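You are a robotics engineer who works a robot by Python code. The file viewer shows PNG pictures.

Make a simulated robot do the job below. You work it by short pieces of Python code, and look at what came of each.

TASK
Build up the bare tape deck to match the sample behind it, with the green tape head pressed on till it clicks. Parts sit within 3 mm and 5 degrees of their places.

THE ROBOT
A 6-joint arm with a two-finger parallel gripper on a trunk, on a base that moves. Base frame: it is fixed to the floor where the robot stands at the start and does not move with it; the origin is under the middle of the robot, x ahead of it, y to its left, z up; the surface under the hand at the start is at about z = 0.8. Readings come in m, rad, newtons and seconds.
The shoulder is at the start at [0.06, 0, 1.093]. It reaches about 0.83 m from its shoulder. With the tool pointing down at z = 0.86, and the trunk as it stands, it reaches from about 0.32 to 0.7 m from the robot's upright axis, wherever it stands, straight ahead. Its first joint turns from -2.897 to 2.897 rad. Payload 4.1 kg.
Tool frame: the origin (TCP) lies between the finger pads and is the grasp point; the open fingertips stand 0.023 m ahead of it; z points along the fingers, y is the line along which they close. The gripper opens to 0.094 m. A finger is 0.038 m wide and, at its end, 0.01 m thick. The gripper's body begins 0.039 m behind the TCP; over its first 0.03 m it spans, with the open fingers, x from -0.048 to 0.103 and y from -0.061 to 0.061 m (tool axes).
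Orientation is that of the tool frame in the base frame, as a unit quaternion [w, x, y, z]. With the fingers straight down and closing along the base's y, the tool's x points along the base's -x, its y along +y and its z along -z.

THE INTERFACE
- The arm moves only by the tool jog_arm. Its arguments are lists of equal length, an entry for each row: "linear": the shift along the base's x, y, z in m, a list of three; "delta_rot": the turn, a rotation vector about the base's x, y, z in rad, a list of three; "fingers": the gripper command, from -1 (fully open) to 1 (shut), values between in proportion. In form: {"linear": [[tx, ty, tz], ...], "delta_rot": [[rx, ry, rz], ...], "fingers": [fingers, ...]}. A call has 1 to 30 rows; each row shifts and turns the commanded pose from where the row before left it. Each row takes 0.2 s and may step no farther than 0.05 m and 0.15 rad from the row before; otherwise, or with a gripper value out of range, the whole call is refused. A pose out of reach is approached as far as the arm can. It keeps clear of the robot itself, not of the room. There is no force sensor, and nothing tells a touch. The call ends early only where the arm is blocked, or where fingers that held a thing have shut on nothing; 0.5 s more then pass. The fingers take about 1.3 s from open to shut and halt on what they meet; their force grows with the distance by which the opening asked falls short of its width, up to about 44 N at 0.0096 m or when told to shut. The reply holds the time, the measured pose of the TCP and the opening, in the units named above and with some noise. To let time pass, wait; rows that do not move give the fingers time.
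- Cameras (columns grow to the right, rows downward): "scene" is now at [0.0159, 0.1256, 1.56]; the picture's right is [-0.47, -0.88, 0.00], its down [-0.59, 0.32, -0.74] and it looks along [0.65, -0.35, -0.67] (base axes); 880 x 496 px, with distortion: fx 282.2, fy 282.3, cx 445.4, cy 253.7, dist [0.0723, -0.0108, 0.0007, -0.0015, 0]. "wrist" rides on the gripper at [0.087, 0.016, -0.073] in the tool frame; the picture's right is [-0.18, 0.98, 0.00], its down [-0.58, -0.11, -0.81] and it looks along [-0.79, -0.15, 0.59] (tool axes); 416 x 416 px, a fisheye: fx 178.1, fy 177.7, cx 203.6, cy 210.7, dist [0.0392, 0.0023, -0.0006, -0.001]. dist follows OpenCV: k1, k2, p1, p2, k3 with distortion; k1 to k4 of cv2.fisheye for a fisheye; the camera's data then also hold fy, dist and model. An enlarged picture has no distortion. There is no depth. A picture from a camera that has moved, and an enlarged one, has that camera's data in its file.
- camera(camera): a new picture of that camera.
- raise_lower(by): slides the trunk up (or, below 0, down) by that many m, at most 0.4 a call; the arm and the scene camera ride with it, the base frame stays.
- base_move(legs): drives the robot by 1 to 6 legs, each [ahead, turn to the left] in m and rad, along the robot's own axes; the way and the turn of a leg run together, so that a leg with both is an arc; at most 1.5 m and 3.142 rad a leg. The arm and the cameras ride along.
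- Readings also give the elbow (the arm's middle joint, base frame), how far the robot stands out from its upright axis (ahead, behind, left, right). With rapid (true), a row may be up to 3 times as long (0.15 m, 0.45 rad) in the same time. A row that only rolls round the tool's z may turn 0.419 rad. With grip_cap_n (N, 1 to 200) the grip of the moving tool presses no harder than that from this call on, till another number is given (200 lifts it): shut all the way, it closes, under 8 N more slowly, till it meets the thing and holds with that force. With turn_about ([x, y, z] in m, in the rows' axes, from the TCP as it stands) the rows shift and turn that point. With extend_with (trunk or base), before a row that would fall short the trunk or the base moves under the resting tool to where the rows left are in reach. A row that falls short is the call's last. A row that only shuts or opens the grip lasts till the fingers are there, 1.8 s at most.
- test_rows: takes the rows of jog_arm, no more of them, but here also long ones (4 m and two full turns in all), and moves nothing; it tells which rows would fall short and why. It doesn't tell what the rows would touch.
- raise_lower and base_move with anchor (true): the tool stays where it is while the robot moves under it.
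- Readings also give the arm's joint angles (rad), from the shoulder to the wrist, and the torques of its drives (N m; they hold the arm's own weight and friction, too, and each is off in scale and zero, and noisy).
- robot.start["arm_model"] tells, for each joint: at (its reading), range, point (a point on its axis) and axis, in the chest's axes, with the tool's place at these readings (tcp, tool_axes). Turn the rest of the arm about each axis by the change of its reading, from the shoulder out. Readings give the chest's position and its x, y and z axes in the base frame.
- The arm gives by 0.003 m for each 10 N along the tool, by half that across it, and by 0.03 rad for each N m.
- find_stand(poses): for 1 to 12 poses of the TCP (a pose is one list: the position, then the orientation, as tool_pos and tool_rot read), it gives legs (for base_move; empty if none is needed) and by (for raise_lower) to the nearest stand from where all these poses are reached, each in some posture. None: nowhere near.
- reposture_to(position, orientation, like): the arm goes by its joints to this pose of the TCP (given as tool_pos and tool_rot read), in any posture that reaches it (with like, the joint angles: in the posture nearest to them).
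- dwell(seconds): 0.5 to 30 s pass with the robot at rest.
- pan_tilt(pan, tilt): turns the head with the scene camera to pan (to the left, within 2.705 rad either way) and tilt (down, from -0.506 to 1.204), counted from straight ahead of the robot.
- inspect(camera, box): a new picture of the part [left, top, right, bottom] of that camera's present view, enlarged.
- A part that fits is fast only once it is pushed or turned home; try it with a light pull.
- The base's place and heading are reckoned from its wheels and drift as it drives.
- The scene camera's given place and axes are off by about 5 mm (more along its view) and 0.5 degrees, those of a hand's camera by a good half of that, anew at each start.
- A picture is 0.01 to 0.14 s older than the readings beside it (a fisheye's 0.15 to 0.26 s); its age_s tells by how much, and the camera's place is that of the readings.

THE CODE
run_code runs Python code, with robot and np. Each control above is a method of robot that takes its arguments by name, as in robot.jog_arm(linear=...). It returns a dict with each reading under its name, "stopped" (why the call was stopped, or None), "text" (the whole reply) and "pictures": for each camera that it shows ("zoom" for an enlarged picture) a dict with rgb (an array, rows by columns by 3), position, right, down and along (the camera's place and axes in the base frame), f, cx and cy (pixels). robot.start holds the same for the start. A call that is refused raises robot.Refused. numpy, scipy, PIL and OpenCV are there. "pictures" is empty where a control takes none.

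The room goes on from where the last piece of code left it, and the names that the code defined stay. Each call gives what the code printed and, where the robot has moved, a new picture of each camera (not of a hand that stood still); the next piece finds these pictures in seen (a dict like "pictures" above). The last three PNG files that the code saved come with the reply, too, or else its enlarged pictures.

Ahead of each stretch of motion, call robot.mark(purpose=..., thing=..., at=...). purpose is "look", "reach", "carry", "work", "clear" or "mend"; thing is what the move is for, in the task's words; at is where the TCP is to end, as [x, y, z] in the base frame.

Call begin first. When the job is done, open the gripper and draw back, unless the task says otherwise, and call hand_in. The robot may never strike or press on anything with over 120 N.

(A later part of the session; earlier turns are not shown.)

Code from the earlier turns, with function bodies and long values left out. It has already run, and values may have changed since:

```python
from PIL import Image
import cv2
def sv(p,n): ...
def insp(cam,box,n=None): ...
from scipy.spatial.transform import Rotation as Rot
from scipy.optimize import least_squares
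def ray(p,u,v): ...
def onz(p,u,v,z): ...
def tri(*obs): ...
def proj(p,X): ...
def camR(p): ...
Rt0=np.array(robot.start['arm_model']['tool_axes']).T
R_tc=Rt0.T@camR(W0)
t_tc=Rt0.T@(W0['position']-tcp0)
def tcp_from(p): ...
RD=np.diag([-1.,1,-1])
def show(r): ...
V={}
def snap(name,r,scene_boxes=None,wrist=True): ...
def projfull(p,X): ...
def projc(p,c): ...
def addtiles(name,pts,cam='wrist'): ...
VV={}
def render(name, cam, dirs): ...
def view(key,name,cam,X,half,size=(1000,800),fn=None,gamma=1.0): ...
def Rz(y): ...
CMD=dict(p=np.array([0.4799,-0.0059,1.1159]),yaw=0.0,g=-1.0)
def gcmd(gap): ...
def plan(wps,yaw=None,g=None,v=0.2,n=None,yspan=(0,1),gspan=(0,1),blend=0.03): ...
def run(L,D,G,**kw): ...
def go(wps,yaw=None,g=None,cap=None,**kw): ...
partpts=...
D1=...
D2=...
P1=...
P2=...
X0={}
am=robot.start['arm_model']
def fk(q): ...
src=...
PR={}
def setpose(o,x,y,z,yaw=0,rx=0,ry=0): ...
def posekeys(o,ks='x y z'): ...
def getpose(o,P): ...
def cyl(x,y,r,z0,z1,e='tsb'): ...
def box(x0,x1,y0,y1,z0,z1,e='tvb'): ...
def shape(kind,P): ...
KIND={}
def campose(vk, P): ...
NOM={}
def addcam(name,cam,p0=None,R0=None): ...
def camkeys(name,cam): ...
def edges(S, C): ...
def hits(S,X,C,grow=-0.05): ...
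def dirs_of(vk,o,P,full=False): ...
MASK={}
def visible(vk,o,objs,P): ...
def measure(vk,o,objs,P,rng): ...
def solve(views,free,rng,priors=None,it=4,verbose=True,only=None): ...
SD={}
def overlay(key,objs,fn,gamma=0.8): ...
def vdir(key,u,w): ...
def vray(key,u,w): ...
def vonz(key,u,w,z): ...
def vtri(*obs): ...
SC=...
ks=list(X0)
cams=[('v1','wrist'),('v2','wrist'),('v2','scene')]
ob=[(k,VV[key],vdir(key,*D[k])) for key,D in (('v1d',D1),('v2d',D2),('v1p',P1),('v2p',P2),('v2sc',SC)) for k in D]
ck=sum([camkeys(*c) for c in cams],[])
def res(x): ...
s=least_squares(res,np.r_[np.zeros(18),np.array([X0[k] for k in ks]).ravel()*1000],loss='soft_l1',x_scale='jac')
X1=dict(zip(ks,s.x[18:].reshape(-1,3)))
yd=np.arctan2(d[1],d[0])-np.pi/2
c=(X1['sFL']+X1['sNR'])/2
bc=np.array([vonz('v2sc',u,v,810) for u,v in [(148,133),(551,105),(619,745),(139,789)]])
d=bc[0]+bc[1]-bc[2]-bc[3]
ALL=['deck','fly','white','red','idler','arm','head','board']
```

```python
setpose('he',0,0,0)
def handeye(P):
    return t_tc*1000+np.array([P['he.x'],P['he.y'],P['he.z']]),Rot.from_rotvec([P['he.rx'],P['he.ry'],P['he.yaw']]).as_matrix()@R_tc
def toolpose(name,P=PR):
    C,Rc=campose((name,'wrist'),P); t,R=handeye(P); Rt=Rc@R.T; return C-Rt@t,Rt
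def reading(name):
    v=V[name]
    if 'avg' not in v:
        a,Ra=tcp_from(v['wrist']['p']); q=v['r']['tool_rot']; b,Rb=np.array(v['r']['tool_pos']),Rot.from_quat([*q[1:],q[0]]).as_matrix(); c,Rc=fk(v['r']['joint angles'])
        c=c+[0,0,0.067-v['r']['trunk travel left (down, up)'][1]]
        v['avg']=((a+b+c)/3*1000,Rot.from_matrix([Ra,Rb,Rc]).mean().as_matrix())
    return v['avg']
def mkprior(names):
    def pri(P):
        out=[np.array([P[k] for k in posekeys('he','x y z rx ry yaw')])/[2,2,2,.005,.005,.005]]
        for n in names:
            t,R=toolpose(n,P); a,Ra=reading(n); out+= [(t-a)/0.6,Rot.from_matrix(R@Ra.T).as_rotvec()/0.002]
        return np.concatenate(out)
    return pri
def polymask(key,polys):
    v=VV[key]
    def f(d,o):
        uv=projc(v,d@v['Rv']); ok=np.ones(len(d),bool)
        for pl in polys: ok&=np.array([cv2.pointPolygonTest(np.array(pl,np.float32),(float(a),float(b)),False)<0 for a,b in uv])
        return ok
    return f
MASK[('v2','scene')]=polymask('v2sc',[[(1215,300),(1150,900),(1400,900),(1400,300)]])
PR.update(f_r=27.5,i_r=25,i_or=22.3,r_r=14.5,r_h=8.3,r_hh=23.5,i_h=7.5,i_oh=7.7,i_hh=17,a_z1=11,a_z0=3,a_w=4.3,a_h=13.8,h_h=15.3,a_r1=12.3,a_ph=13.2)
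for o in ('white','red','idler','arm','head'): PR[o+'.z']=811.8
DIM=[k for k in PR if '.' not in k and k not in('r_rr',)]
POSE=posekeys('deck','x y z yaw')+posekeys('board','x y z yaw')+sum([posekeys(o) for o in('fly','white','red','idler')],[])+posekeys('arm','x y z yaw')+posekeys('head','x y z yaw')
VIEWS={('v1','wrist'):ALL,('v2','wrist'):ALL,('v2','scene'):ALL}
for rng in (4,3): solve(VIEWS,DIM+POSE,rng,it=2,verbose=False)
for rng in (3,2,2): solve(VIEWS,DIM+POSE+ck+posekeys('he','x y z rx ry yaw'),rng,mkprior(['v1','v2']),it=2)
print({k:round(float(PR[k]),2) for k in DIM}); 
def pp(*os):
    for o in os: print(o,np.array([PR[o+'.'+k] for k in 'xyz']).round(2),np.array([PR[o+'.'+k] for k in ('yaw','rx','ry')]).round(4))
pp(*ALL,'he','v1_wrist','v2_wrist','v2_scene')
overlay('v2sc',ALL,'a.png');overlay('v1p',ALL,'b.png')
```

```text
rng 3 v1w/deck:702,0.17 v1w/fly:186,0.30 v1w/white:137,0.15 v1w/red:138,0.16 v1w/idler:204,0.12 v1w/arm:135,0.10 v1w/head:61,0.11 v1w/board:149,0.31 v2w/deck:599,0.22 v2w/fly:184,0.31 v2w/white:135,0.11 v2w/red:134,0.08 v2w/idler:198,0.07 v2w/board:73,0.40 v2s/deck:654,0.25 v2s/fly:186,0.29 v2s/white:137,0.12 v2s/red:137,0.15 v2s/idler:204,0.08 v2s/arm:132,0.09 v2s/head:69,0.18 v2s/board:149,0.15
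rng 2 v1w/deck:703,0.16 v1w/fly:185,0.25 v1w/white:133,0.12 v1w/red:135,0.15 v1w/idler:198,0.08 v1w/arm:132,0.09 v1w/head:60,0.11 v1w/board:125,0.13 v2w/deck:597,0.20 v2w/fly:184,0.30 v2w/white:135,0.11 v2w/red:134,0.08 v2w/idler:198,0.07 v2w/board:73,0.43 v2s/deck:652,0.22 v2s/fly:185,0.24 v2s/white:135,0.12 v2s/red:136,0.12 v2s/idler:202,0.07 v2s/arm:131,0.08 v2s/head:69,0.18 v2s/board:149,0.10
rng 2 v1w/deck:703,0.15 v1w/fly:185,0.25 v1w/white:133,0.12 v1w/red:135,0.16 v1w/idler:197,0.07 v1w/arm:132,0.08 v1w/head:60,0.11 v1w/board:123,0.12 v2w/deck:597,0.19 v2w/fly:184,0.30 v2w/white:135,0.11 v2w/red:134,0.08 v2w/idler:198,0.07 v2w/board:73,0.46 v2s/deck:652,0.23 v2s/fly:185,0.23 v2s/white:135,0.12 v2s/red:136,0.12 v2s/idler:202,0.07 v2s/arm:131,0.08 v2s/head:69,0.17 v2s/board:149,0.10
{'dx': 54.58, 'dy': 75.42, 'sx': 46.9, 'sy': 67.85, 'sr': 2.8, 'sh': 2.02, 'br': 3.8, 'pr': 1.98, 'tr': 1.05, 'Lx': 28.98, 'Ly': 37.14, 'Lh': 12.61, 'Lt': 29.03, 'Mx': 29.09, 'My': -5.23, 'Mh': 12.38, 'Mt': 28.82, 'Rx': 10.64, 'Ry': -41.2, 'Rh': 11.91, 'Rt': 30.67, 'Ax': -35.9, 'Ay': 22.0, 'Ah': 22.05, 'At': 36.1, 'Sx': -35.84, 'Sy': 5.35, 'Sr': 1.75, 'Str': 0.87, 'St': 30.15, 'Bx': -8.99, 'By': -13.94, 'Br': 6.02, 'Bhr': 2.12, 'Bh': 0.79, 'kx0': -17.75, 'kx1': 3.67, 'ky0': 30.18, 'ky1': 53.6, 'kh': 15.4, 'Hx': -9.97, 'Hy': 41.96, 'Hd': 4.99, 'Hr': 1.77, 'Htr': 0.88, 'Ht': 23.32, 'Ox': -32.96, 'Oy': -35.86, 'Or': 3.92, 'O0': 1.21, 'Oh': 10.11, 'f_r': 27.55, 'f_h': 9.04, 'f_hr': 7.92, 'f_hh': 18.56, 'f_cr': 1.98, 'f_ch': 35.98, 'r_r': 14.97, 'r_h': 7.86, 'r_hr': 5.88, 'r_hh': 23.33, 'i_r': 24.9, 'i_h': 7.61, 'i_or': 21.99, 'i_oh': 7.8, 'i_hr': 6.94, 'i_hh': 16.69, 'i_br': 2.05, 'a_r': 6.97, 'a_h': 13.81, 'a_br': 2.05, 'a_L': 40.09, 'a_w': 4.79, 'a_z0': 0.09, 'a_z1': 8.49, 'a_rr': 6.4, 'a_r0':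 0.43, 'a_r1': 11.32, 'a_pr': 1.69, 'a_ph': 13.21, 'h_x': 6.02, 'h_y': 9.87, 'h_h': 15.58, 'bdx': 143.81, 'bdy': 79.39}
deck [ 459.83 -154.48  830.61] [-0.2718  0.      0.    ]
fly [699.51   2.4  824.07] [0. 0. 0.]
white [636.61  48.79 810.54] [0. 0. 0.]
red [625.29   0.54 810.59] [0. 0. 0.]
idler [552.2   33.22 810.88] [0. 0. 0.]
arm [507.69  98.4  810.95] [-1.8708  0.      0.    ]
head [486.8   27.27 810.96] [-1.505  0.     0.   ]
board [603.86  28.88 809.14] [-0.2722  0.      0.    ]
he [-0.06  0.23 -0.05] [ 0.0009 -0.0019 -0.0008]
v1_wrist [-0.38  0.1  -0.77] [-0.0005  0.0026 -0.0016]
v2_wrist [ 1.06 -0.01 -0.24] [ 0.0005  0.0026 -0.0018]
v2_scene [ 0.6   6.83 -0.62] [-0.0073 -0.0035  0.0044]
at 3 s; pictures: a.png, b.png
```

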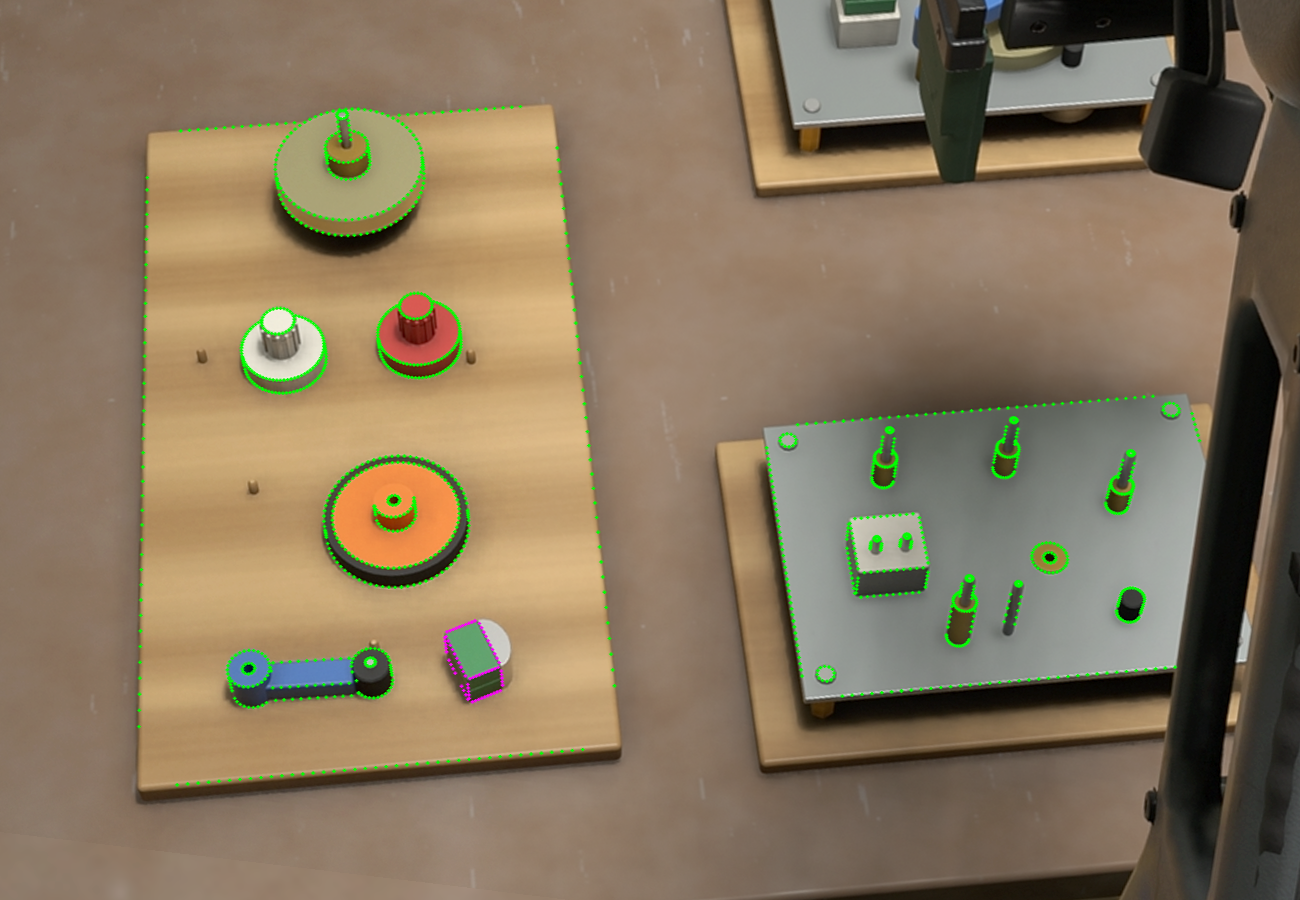

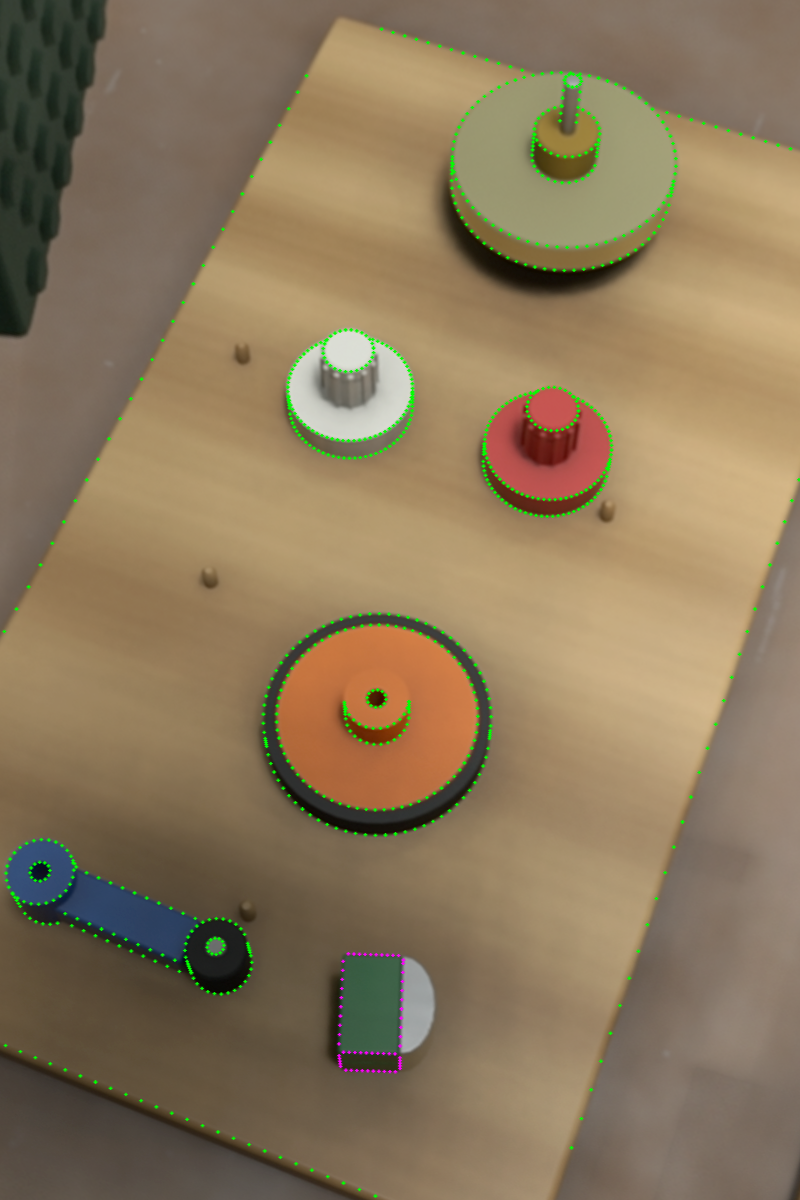

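```python
zs=PR['deck.z']+2
sc_=np.array([vonz('v2s',u,v,zs) for u,v in [(293,333),(257,615),(931,605)]]); print(sc_,np.linalg.norm(sc_[1]-sc_[2]),np.linalg.norm(sc_[0]-sc_[1]))
d=sc_[1]-sc_[2]; ys=np.arctan2(d[1],d[0])-np.pi/2; cs=(sc_[0]+sc_[2])/2
KIND.update(sdeck='deck',sfly='fly',swhite='reel',sred='reel',sidler='idler',sarm='arm',shead='head')
setpose('sdeck',cs[0],cs[1],PR['deck.z'],ys)
def loc(o,x,y,z): t,R=getpose(o,PR); return t+R@[x,y,z]
def rel(o,base):
    t,R=getpose(base,PR); a,Ra=getpose(o,PR); return (a-t)@R,np.degrees(Rot.from_matrix(R.T@Ra).as_rotvec())
def placeall():
    y=PR['sdeck.yaw']
    setpose('sfly',*loc('sdeck',PR['Bx'],PR['By'],1.5),y);setpose('swhite',*loc('sdeck',PR['Lx'],PR['Ly'],13),y);setpose('sred',*loc('sdeck',PR['Mx'],PR['My'],13),y)
    setpose('sidler',*loc('sdeck',PR['Rx'],PR['Ry'],12.6),y);setpose('sarm',*loc('sdeck',PR['Ax'],PR['Ay'],22.5),y-1.08);setpose('shead',*loc('sdeck',PR['Hx'],PR['Hy'],15.5),y)
placeall()
SALL=['sdeck','sfly','swhite','sred','sidler','sarm','shead']
for rng in (4,3,2): solve({('v2','wrist'):SALL},posekeys('sdeck','x y yaw'),rng,only=['sdeck'],verbose=False)
placeall()
for rng in (5,4,3,2): solve({('v2','wrist'):SALL},[o+'.z' for o in SALL[1:]]+['sarm.yaw','shead.yaw'],rng,verbose=rng==2)
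pp('sdeck')
for o in SALL[1:]: print(o,rel(o,'sdeck'))
overlay('v2s',SALL,'a.png')
view('t','v2','wrist',loc('sdeck',-15,15,25)/1000,0.05,fn='b.png',gamma=0.8);
```

```text
[[ 755.2546 -197.6642  832.6082]
 [ 664.7831 -172.419   832.6082]
 [ 628.4415 -303.2409  832.6082]] 135.77581431287027 93.92773143262062
rng 2 v2w/sdeck:305,0.44 v2w/sfly:79,0.42 v2w/swhite:103,0.25 v2w/sred:107,0.22 v2w/sidler:166,0.19 v2w/sarm:125,0.27 v2w/shead:75,0.21
sdeck [ 691.83 -250.38  830.61] [-0.2721  0.      0.    ]
sfly (array([ -8.9856, -13.9429,   0.4288]), array([0., 0., 0.]))
swhite (array([28.9832, 37.1386, 12.3203]), array([0., 0., 0.]))
sred (array([29.0883, -5.2305, 12.2751]), array([0., 0., 0.]))
sidler (array([ 10.6423, -41.2042,  12.4912]), array([0., 0., 0.]))
sarm (array([-35.9036,  22.0014,  21.412 ]), array([  0.    ,   0.    , -63.4735]))
shead (array([-9.971 , 41.9615, 16.337 ]), array([0.    , 0.    , 0.8355]))
at 3 s; pictures: a.png, b.png
```

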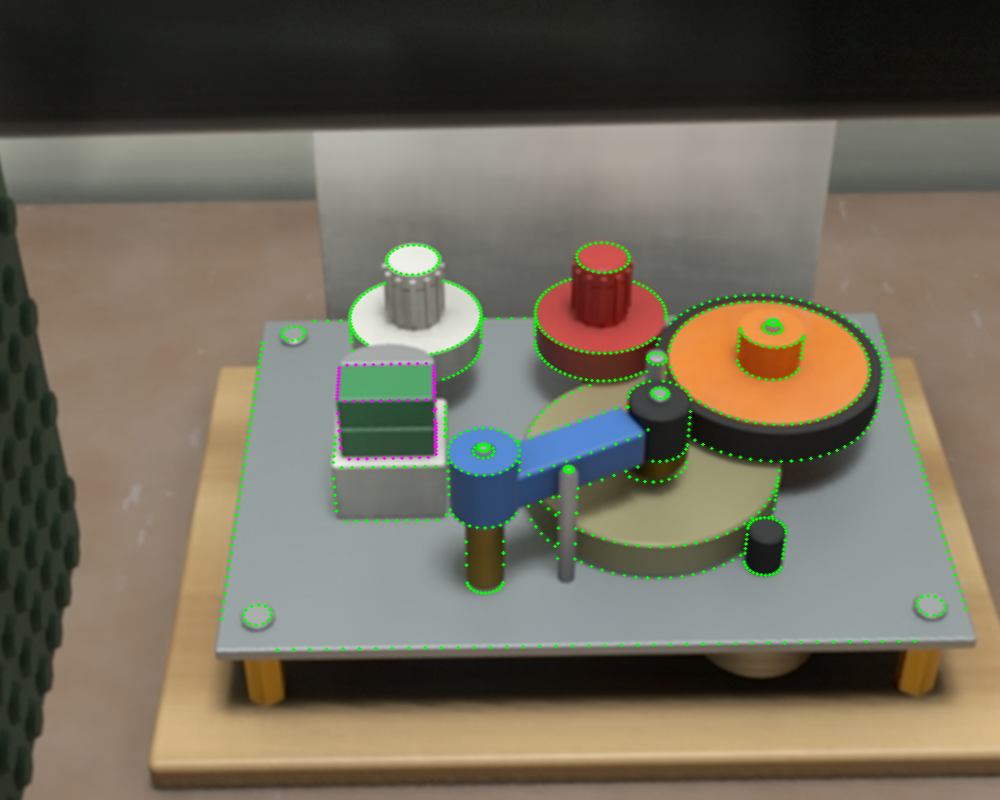

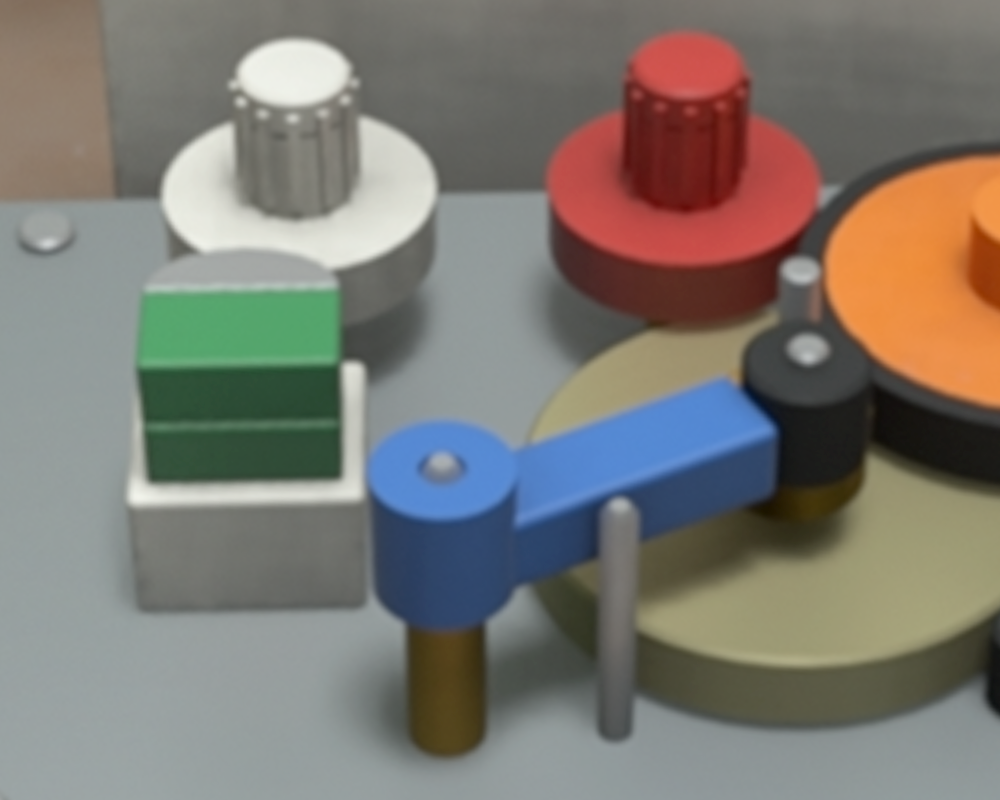

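```python
t,R=toolpose('v1'); print(t)
view('f1','v1','scene',(t+R@[0,0,5])/1000,0.085,fn='a.png',gamma=0.5)
t,R=toolpose('v2'); print(t)
view('f2','v2','scene',(t+R@[0,20,5])/1000,0.085,fn='b.png',gamma=0.5)
view('f3','v2','wrist',(t+R@[0,0,10])/1000,0.09,size=(1300,800),fn='c.png',gamma=0.5);
```

```text
[ 479.771    -5.6493 1116.116 ]
[ 500.696  -189.4155 1011.0181]
at 3 s; pictures: a.png, b.png, c.png
```

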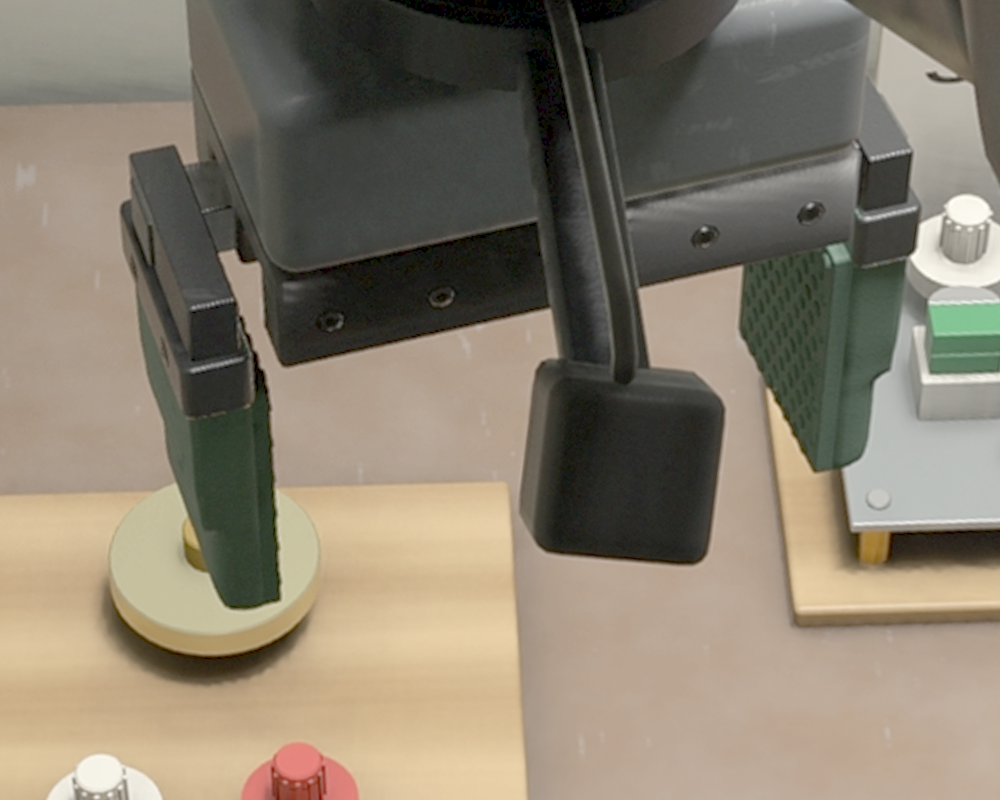

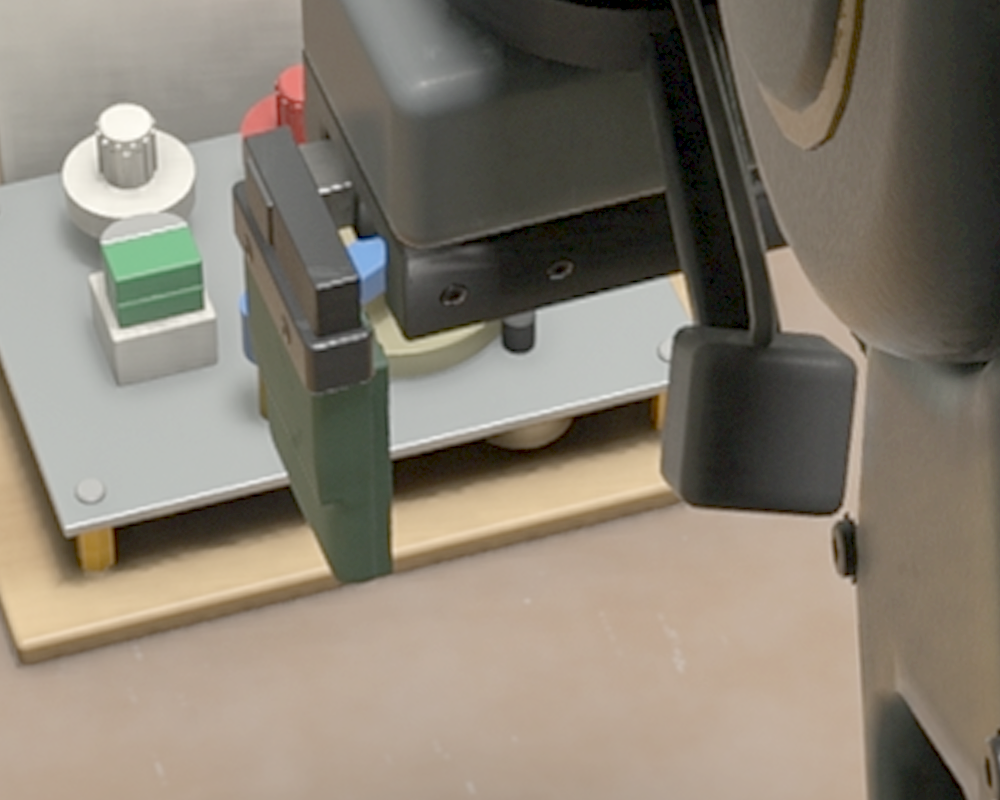

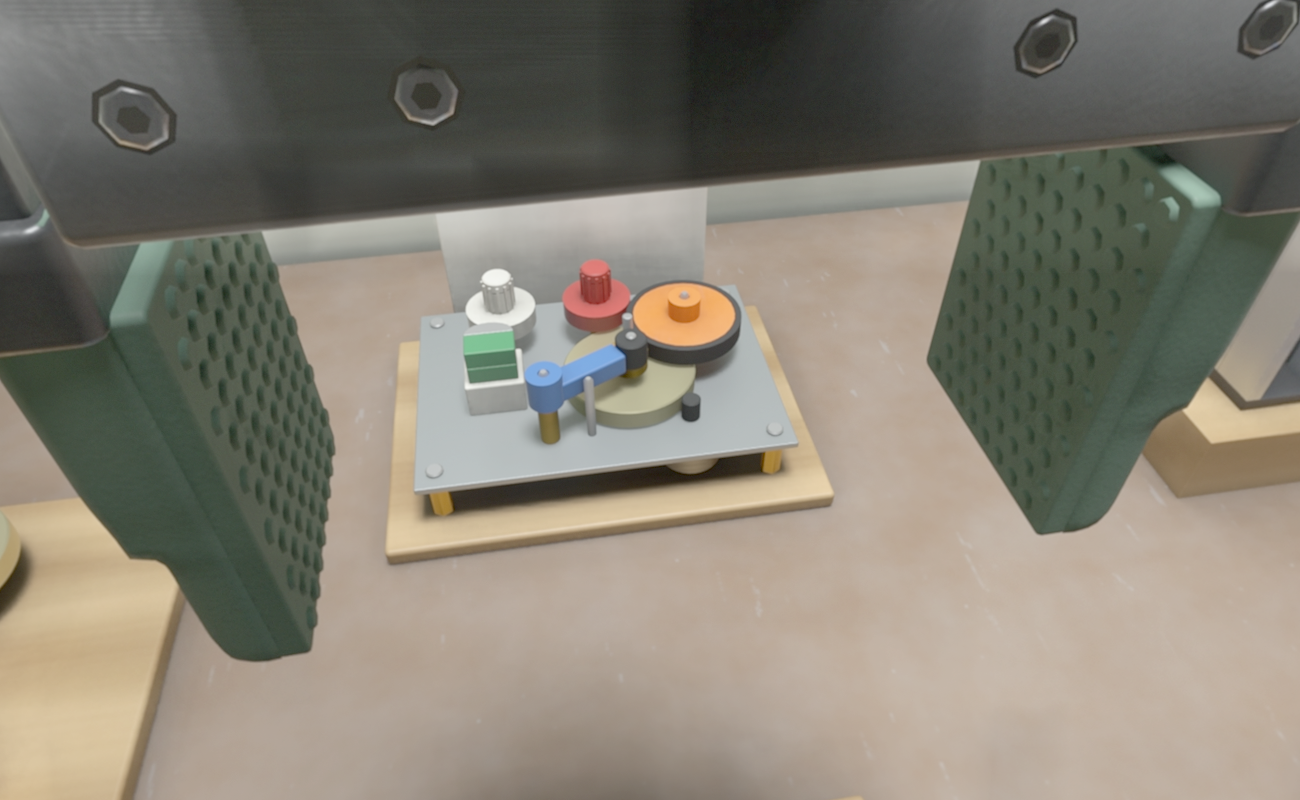

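```python
def tray(key,u,v,P=PR):
    t,R=handeye(P); return t,R@vdir(key,u,v)
FC=[(928,360),(1040,533),(333,452),(310,652)]
for u,v in FC:
    t,d=tray('f3',u,v); print('z=23',t+d*(23-t[2])/d[2])
SCW=[(134,117),(427,95),(1047,42),(1270,27)]; SCS=[(331,321),(441,297),(706,236),(811,212)]
addcam('v1','scene',*campose(('v2','scene'),PR))
view('v1sc','v1','scene',[0.55,-0.06,0.82],0.23,size=(1300,900))
MASK[('v1','scene')]=polymask('v1sc',[[(0,0),(0,230),(1020,290),(1060,400),(1180,600),(1130,900),(1400,900),(1400,0)]])
for rng in (3,2): solve({('v1','scene'):ALL},camkeys('v1','scene'),rng)
pp('v1_scene'); overlay('v1sc',ALL,'a.png')
tt,Rt=toolpose('v1')
def tri2(r1,r2):
    A=np.zeros((3,3));b=np.zeros(3)
    for o,d in (r1,r2):
        M=np.eye(3)-np.outer(d,d);A+=M;b+=M@o
    X=np.linalg.solve(A,b); return X,np.linalg.norm(np.cross(X-r1[0],r1[1]))
for a,b in list(zip(SCW,SCS))+[((928,360),(740,330)),((1040,533),(816,470)),((310,652),(279,600))]:
    C,d=vray('f1',*b); print(tri2(tray('f3',*a),((C-tt)@Rt,d@Rt)))
```

```text
z=23 [-15.6481 -49.5578  23.    ]
z=23 [ 21.6589 -49.6226  23.    ]
z=23 [-12.2606  47.0441  23.    ]
z=23 [22.0882 47.2343 23.    ]
rng 3 v1s/deck:575,0.24 v1s/white:137,0.13 v1s/red:137,0.11 v1s/idler:204,0.07 v1s/arm:132,0.10 v1s/head:73,0.15 v1s/board:105,0.16
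rng 2 v1s/deck:573,0.23 v1s/white:133,0.12 v1s/red:136,0.11 v1s/idler:204,0.07 v1s/arm:130,0.08 v1s/head:71,0.15 v1s/board:105,0.16
v1_scene [0.95 0.06 0.26] [ 0.0001 -0.0001  0.0008]
(array([ 29.5451,  38.52  , -48.7376]), np.float64(0.2453692912228484))
(array([ 28.9353,  20.7734, -48.2286]), np.float64(0.08082439352992159))
(array([ 29.1272, -22.6986, -48.6716]), np.float64(0.2803361521440506))
(array([ 29.4309, -40.2067, -48.8094]), np.float64(0.4901519247202316))
(array([-13.9832, -48.2582,  21.1214]), np.float64(0.2564355881050573))
(array([ 23.0729, -48.0364,  20.1026]), np.float64(0.5005431597399973))
(array([22.2489, 47.0907, 21.7312]), np.float64(0.5955620804317392))
at 3 s; pictures: a.png
```

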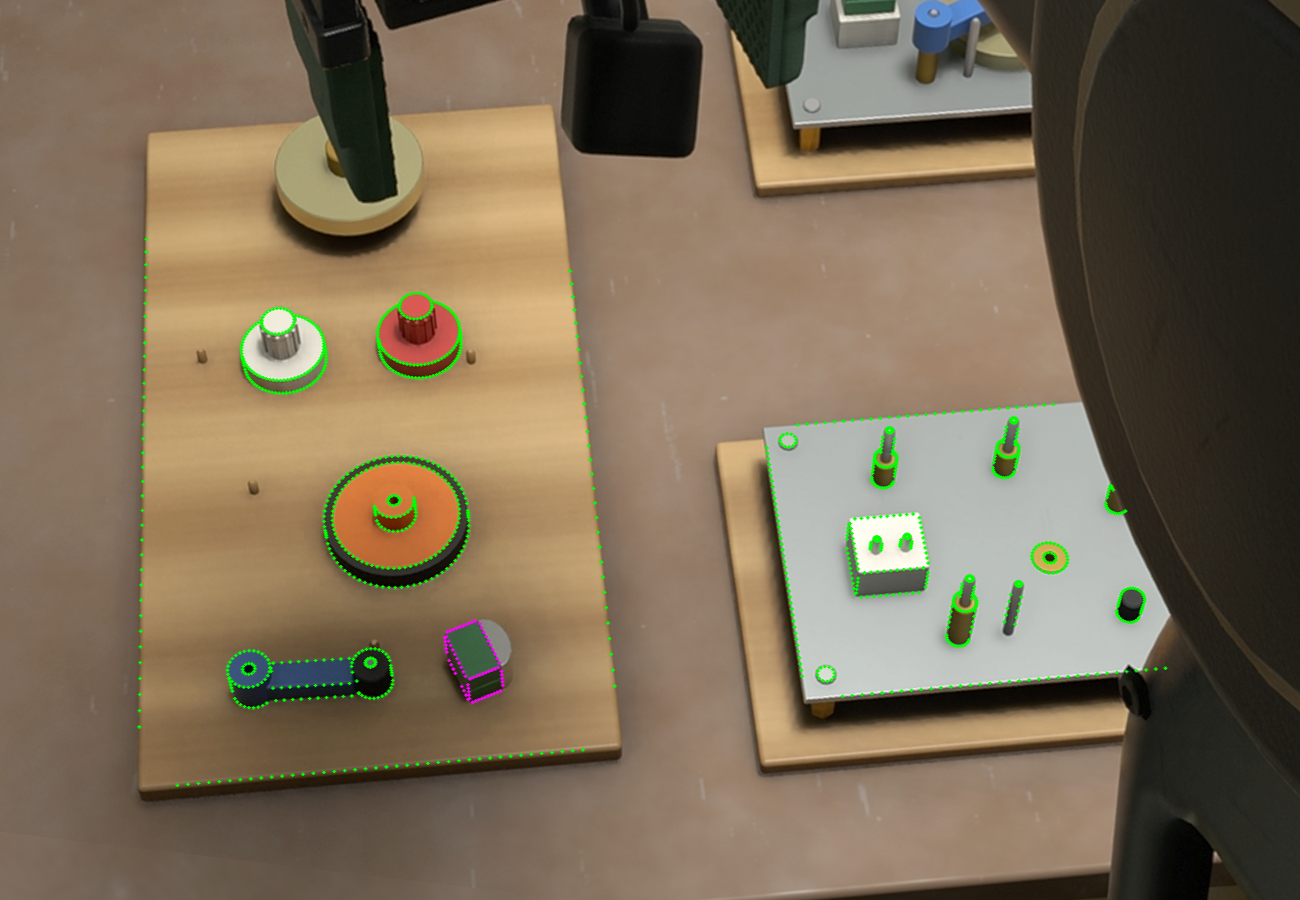

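```python
HE0=np.array([-3.8,1.1,1.3,0,0,0]); HES=np.array([0.7,0.2,0.6,.005,.005,.005])
def mkprior(names):
    def pri(P):
        out=[(np.array([P[k] for k in posekeys('he','x y z rx ry yaw')])-HE0)/HES]
        for n in names:
            t,R=toolpose(n,P); a,Ra=reading(n); out+= [(t-a)/0.6,Rot.from_matrix(R@Ra.T).as_rotvec()/0.002]
        return np.concatenate(out)
    return pri
HEK=posekeys('he','x y z rx ry yaw')
solve(VIEWS,DIM+POSE+ck+HEK,2,mkprior(['v1','v2']),it=3,verbose=False)
solve(VIEWS,DIM+POSE+ck+HEK,2,mkprior(['v1','v2']),it=3,verbose=False)
pp(*ALL,'he')
f=getpose('fly',PR)[0]/1000
robot.mark(purpose='reach',thing='flywheel with capstan',at=[f[0],f[1],f[2]+0.034])
r=go([[f[0]-0.01,f[1]-0.01,0.935],[f[0],f[1],0.888]],yaw=0.0,g=gcmd(0.036),gspan=(0.1,0.8))
def snap2(name,r,pts,sb=None):
    w=robot.camera(camera='wrist')['pictures']['wrist']; s=robot.camera(camera='scene')['pictures']['scene']
    V[name]=dict(r={k:v for k,v in r.items() if k!='pictures'},wrist=dict(p=w,tiles=[]),scene=dict(p=s,tiles=[]),cmd=dict(CMD))
    for y,h in ((185,68),(135,64),(92,52),(58,42)):
        for k in range(-2,3):
            x=204+k*(h-14)
            V[name]['wrist']['tiles'].append(insp('wrist',[x-h//2,y-h//2,x+h//2,y+h//2]))
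    addtiles(name,pts)
    for b in ([350,255,496,337],[350,295,496,377]): V[name]['scene']['tiles'].append(insp('scene',b))
    a,Ra=reading(name); t,R=handeye(PR); addcam(name,'wrist',a+Ra@t,Ra@R); addcam(name,'scene',*campose(('v2','scene'),PR))
    tip=(a+Ra@[0,0,30])/1000
    view(name+'w',name,'wrist',tip,0.09,size=(1200,900)); view(name+'s',name,'scene',tip,0.11,size=(1000,750))
snap2('v3',r,partpts[4:])
overlay('v3w',ALL,'a.png'); overlay('v3s',ALL,'b.png')
```

```text
deck [ 463.73 -154.43  828.18] [-0.2719  0.      0.    ]
fly [704.24   2.97 821.67] [0. 0. 0.]
white [641.15  49.53 808.09] [0. 0. 0.]
red [629.78   1.12 808.14] [0. 0. 0.]
idler [556.45  33.93 808.41] [0. 0. 0.]
arm [511.8   99.34 808.46] [-1.8711  0.      0.    ]
head [490.83  27.97 808.47] [-1.5052  0.      0.    ]
board [608.3   29.55 806.66] [-0.2724  0.      0.    ]
he [-3.74  1.1   1.28] [ 0.001  -0.0018 -0.0009]
cmd {'p': array([0.7042, 0.003 , 0.888 ]), 'yaw': np.float64(0.0), 'g': 0.23404255319148937}
stopped None t 6.3 pos [0.7037, 0.0037, 0.8882] gap 0.0355 
 q [-0.003, 1.061, 0.0, 1.068, 0.002, 1.014, 0.005] 
 tq [-0.9, -21.52, 0.3, -7.91, -0.15, -0.05, -0.12] chest [0.0489, -0.0004, 1.0913]
 tcp(cam) [0.7027 0.004  0.8894] rotvec [-0.0003  0.0008 -0.0038]
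at 6 s; pictures: scene, wrist, a.png, b.png
```

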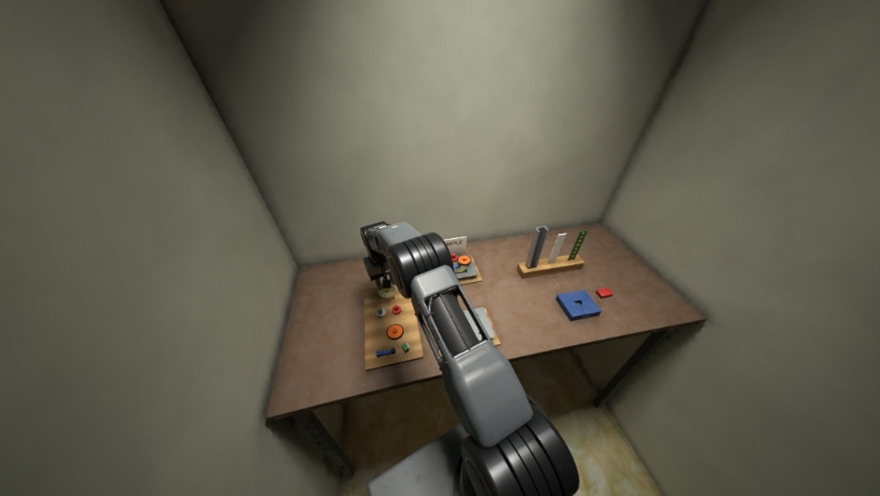

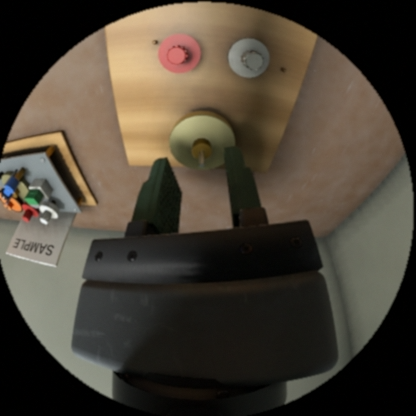

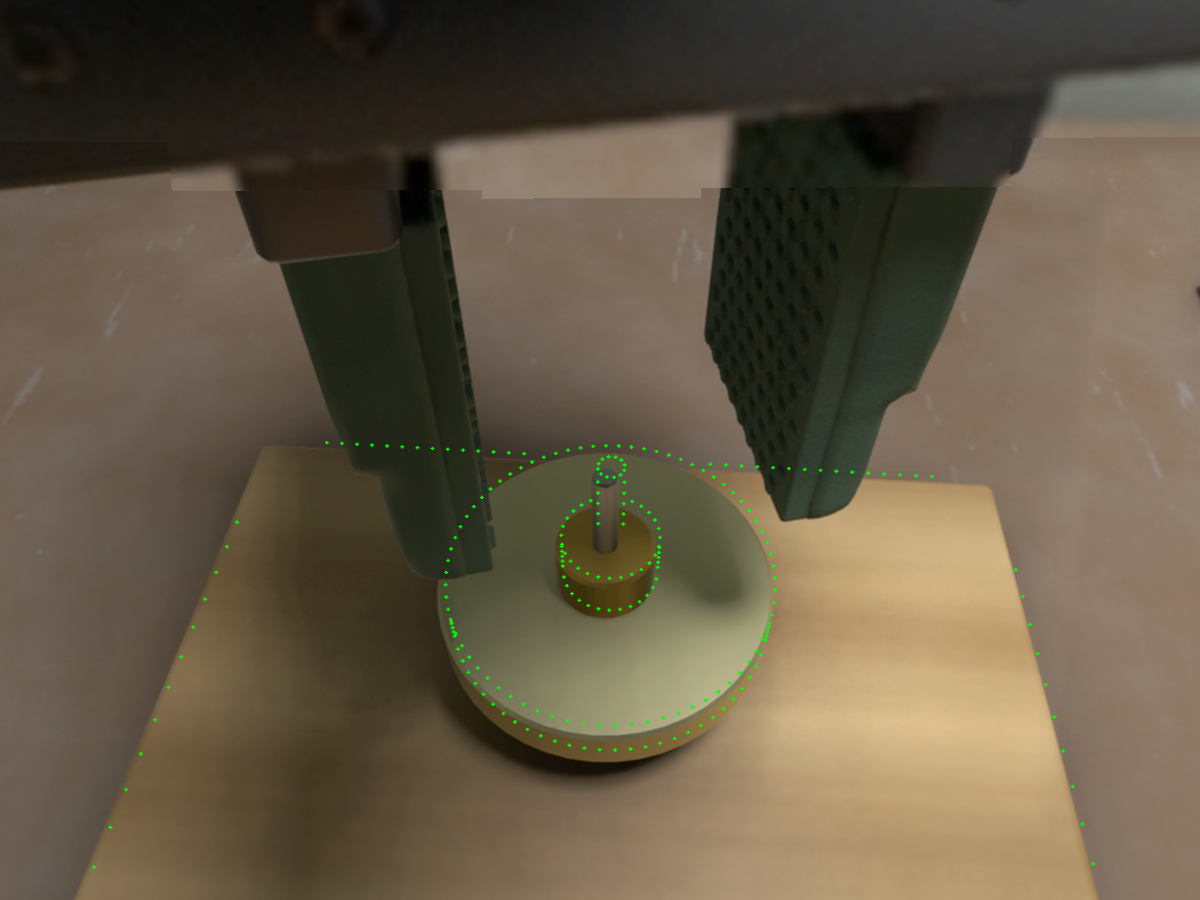

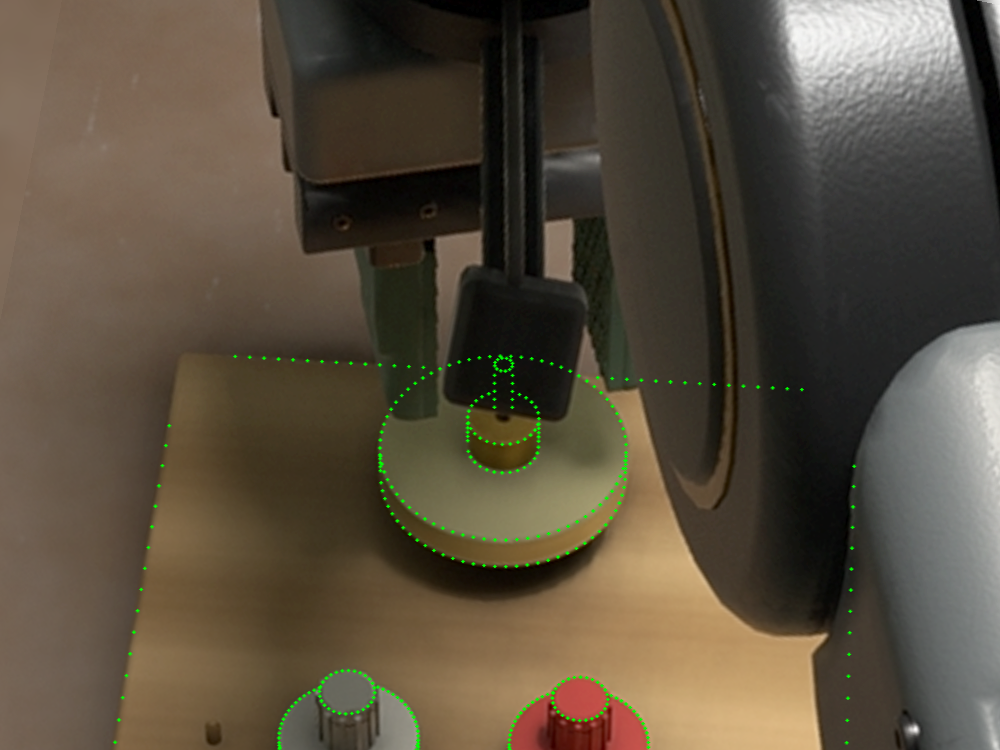

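```python
def fingermask(name):
    g=V[name]['r']['finger_gap']*500; t,R=handeye(PR)
    S=[box(-20.5,20.5,g-1.3,g+11.5,0,24),box(-20.5,20.5,-g-11.5,-g+1.3,0,24),box(-20.5,20.5,g-1.3,g+16,-45,3),box(-20.5,20.5,-g-16,-g+1.3,-45,3),box(-27,27,-62,62,-100,-37)]
    def f(d,o):
        return ~hits(S,t+400*(d@R.T),t,0).any(0)
    MASK[(name,'wrist')]=f
_shape=shape
def shape(kind,P):
    if kind=='fly': return [cyl(0,0,P['f_r'],0,P['f_h'],'o'),cyl(0,0,P['f_hr'],P['f_h0'],P['f_hh'],'os'),cyl(0,0,P['f_cr'],P['f_hh'],P['f_ch'],'os')]
    return _shape(kind,P)
PR['f_h0']=9.3; DIM.append('f_h0')
fingermask('v3')
O3=['fly','white','red','board']
for rng in (14,8,4,2): solve({('v3','wrist'):O3},camkeys('v3','wrist'),rng,it=3,verbose=rng==2)
VIEWS[('v3','wrist')]=O3; ck=ck+camkeys('v3','wrist'); WN=['v1','v2','v3']
for rng in (3,2): solve(VIEWS,DIM+POSE+ck+HEK+['fly.rx','fly.ry'],rng,mkprior(WN),it=3,verbose=rng==2)
pp(*ALL,'he'); print({k:round(float(PR[k]),2) for k in DIM if k[:2] in('f_','r_','i_')})
def intool(o,name):
    t,R=toolpose(name); a,Ra=getpose(o,PR); return (a-t)@R,R.T@Ra
def rep(names):
    for n in names:
        t,R=toolpose(n); a,Ra=reading(n); print(n,'fit-read',(t-a).round(2),'fit-cmd',(t-V[n]['cmd']['p']*1000).round(2),'rot-cmd',Rot.from_matrix(R@(Rz(V[n]['cmd']['yaw'])@RD).T).as_rotvec())
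rep(WN); print(intool('fly','v3'))
overlay('v3w',ALL,'a.png')
```

```text
rng 2 v3w/fly:108,0.60 v3w/white:107,0.12 v3w/red:115,0.35 v3w/board:46,0.30
rng 2 v1w/deck:702,0.14 v1w/fly:127,0.20 v1w/white:133,0.13 v1w/red:134,0.16 v1w/idler:197,0.08 v1w/arm:130,0.09 v1w/head:60,0.11 v1w/board:123,0.11 v2w/deck:597,0.19 v2w/fly:126,0.12 v2w/white:135,0.11 v2w/red:134,0.08 v2w/idler:198,0.08 v2w/board:73,0.37 v2s/deck:651,0.23 v2s/fly:127,0.16 v2s/white:135,0.11 v2s/red:136,0.12 v2s/idler:202,0.07 v2s/arm:131,0.08 v2s/head:69,0.18 v2s/board:149,0.13 v3w/fly:113,0.18 v3w/white:107,0.09 v3w/red:116,0.20 v3w/board:45,0.17
deck [ 463.31 -153.65  828.54] [-0.2681  0.      0.    ]
fly [702.63   4.34 822.44] [0.     0.0008 0.0048]
white [639.66  50.61 808.43] [0. 0. 0.]
red [628.5    2.25 808.44] [0. 0. 0.]
idler [555.15  34.71 808.84] [0. 0. 0.]
arm [510.34  99.83 808.95] [-1.8676  0.      0.    ]
head [489.67  28.5  808.94] [-1.5017  0.      0.    ]
board [606.76  30.57 807.22] [-0.2685  0.      0.    ]
he [-3.65  1.1   1.3 ] [-0.0024 -0.0025  0.0004]
{'f_r': 27.9, 'f_h': 8.28, 'f_hr': 7.94, 'f_hh': 18.27, 'f_cr': 1.91, 'f_ch': 35.4, 'r_r': 15.0, 'r_h': 7.87, 'r_hr': 5.96, 'r_hh': 23.35, 'i_r': 24.94, 'i_h': 7.63, 'i_or': 22.02, 'i_oh': 7.82, 'i_hr': 6.95, 'i_hh': 16.73, 'i_br': 2.05, 'f_h0': 9.21}
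v1 fit-read [-0.5  -0.19  0.01] fit-cmd [-0.54  0.02  0.33] rot-cmd [ 0.0002 -0.0007 -0.0014]
v2 fit-read [ 0.1   0.46 -0.15] fit-cmd [0.71 1.09 0.76] rot-cmd [ 0.0013  0.003  -0.0017]
v3 fit-read [ 0.41 -0.27  0.14] fit-cmd [-0.12  0.01  0.9 ] rot-cmd [ 0.0004  0.0023 -0.0031]
(array([ 1.3477,  1.3304, 66.4673]), array([[-1.    ,  0.0031, -0.0025],
       [ 0.0031,  1.    , -0.0004],
       [ 0.0025, -0.0004, -1.    ]]))
at 6 s; pictures: a.png
```

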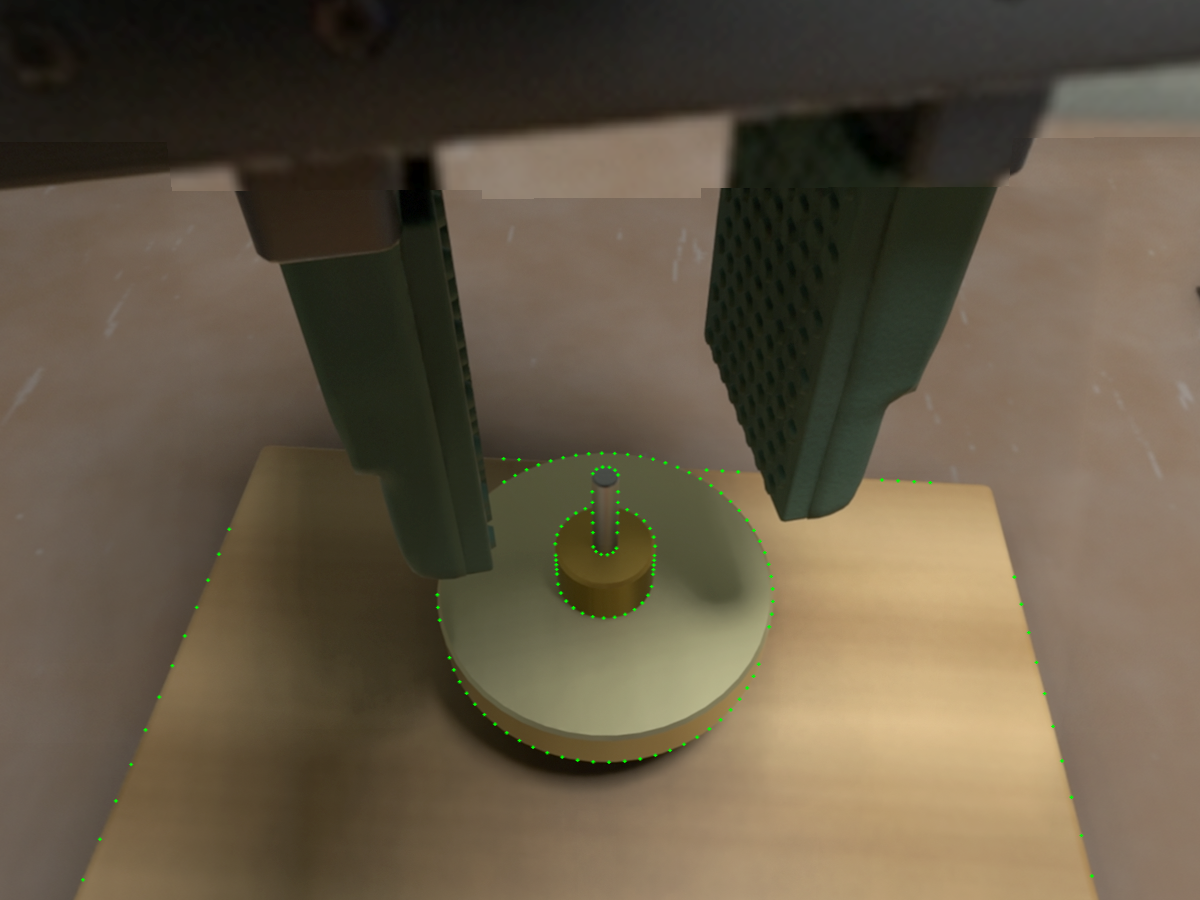

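```python
for u,v in [(492,570),(782,521),(705,337)]:
    t,d=tray('v3w',u,v); print('z=23',t+d*(23-t[2])/d[2])
a,_=intool('fly','v3'); t,R=toolpose('v3'); dl=R@(a-[0,0,34.5])/1000; print(dl)
T=CMD['p']+dl
robot.mark(purpose='reach',thing='flywheel with capstan',at=T.tolist())
L,D,G=plan([T],g=gcmd(0.026),v=0.06)
def cat(*ps): return [np.concatenate([np.array(p[i],float) for p in ps]) for i in range(3)]
def hold(g,n=1): return np.zeros((n,3)),np.zeros((n,3)),np.full(n,g)
r=run(*cat((L,D,G),hold(1.0)),grip_cap_n=28)
snap2('v4',r,partpts[4:]); fingermask('v4')
for rng in (10,5,2): solve({('v4','wrist'):O3},camkeys('v4','wrist'),rng,it=3,verbose=rng==2)
rep(['v4']); print(intool('fly','v4'))
overlay('v4w',ALL,'a.png'); overlay('v4s',ALL,'b.png')
```

```text
z=23 [19.5902 19.0527 23.    ]
z=23 [ 19.2714 -18.2986  23.    ]
z=23 [-16.3646 -17.7885  23.    ]
[-0.0014  0.0013 -0.032 ]
cmd {'p': array([0.7028, 0.0043, 0.856 ]), 'yaw': np.float64(0.0), 'g': 1.0}
stopped None t 8.2 pos [0.7021, 0.0059, 0.8563] gap 0.015 
 q [-0.007, 1.119, 0.0, 1.063, 0.0, 0.963, 0.009] 
 tq [-0.81, -21.35, -0.46, -7.69, -0.11, -0.08, -0.06] chest [0.0497, 0.001, 1.093]
 tcp(cam) [0.7016 0.0037 0.8567] rotvec [ 0.0005  0.0018 -0.004 ]
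rng 2 v4w/fly:30,1.82 v4w/white:108,0.16 v4w/red:119,0.24 v4w/board:44,0.38
v4 fit-read [ 0.38 -0.06 -0.73] fit-cmd [-0.32  0.21 -0.52] rot-cmd [ 0.0011  0.0027 -0.0037]
(array([-0.2143, -0.2216, 33.0748]), array([[-1.    ,  0.0037, -0.0021],
       [ 0.0037,  1.    ,  0.0003],
       [ 0.0021,  0.0003, -1.    ]]))
at 8 s; pictures: scene, wrist, a.png, b.png
```

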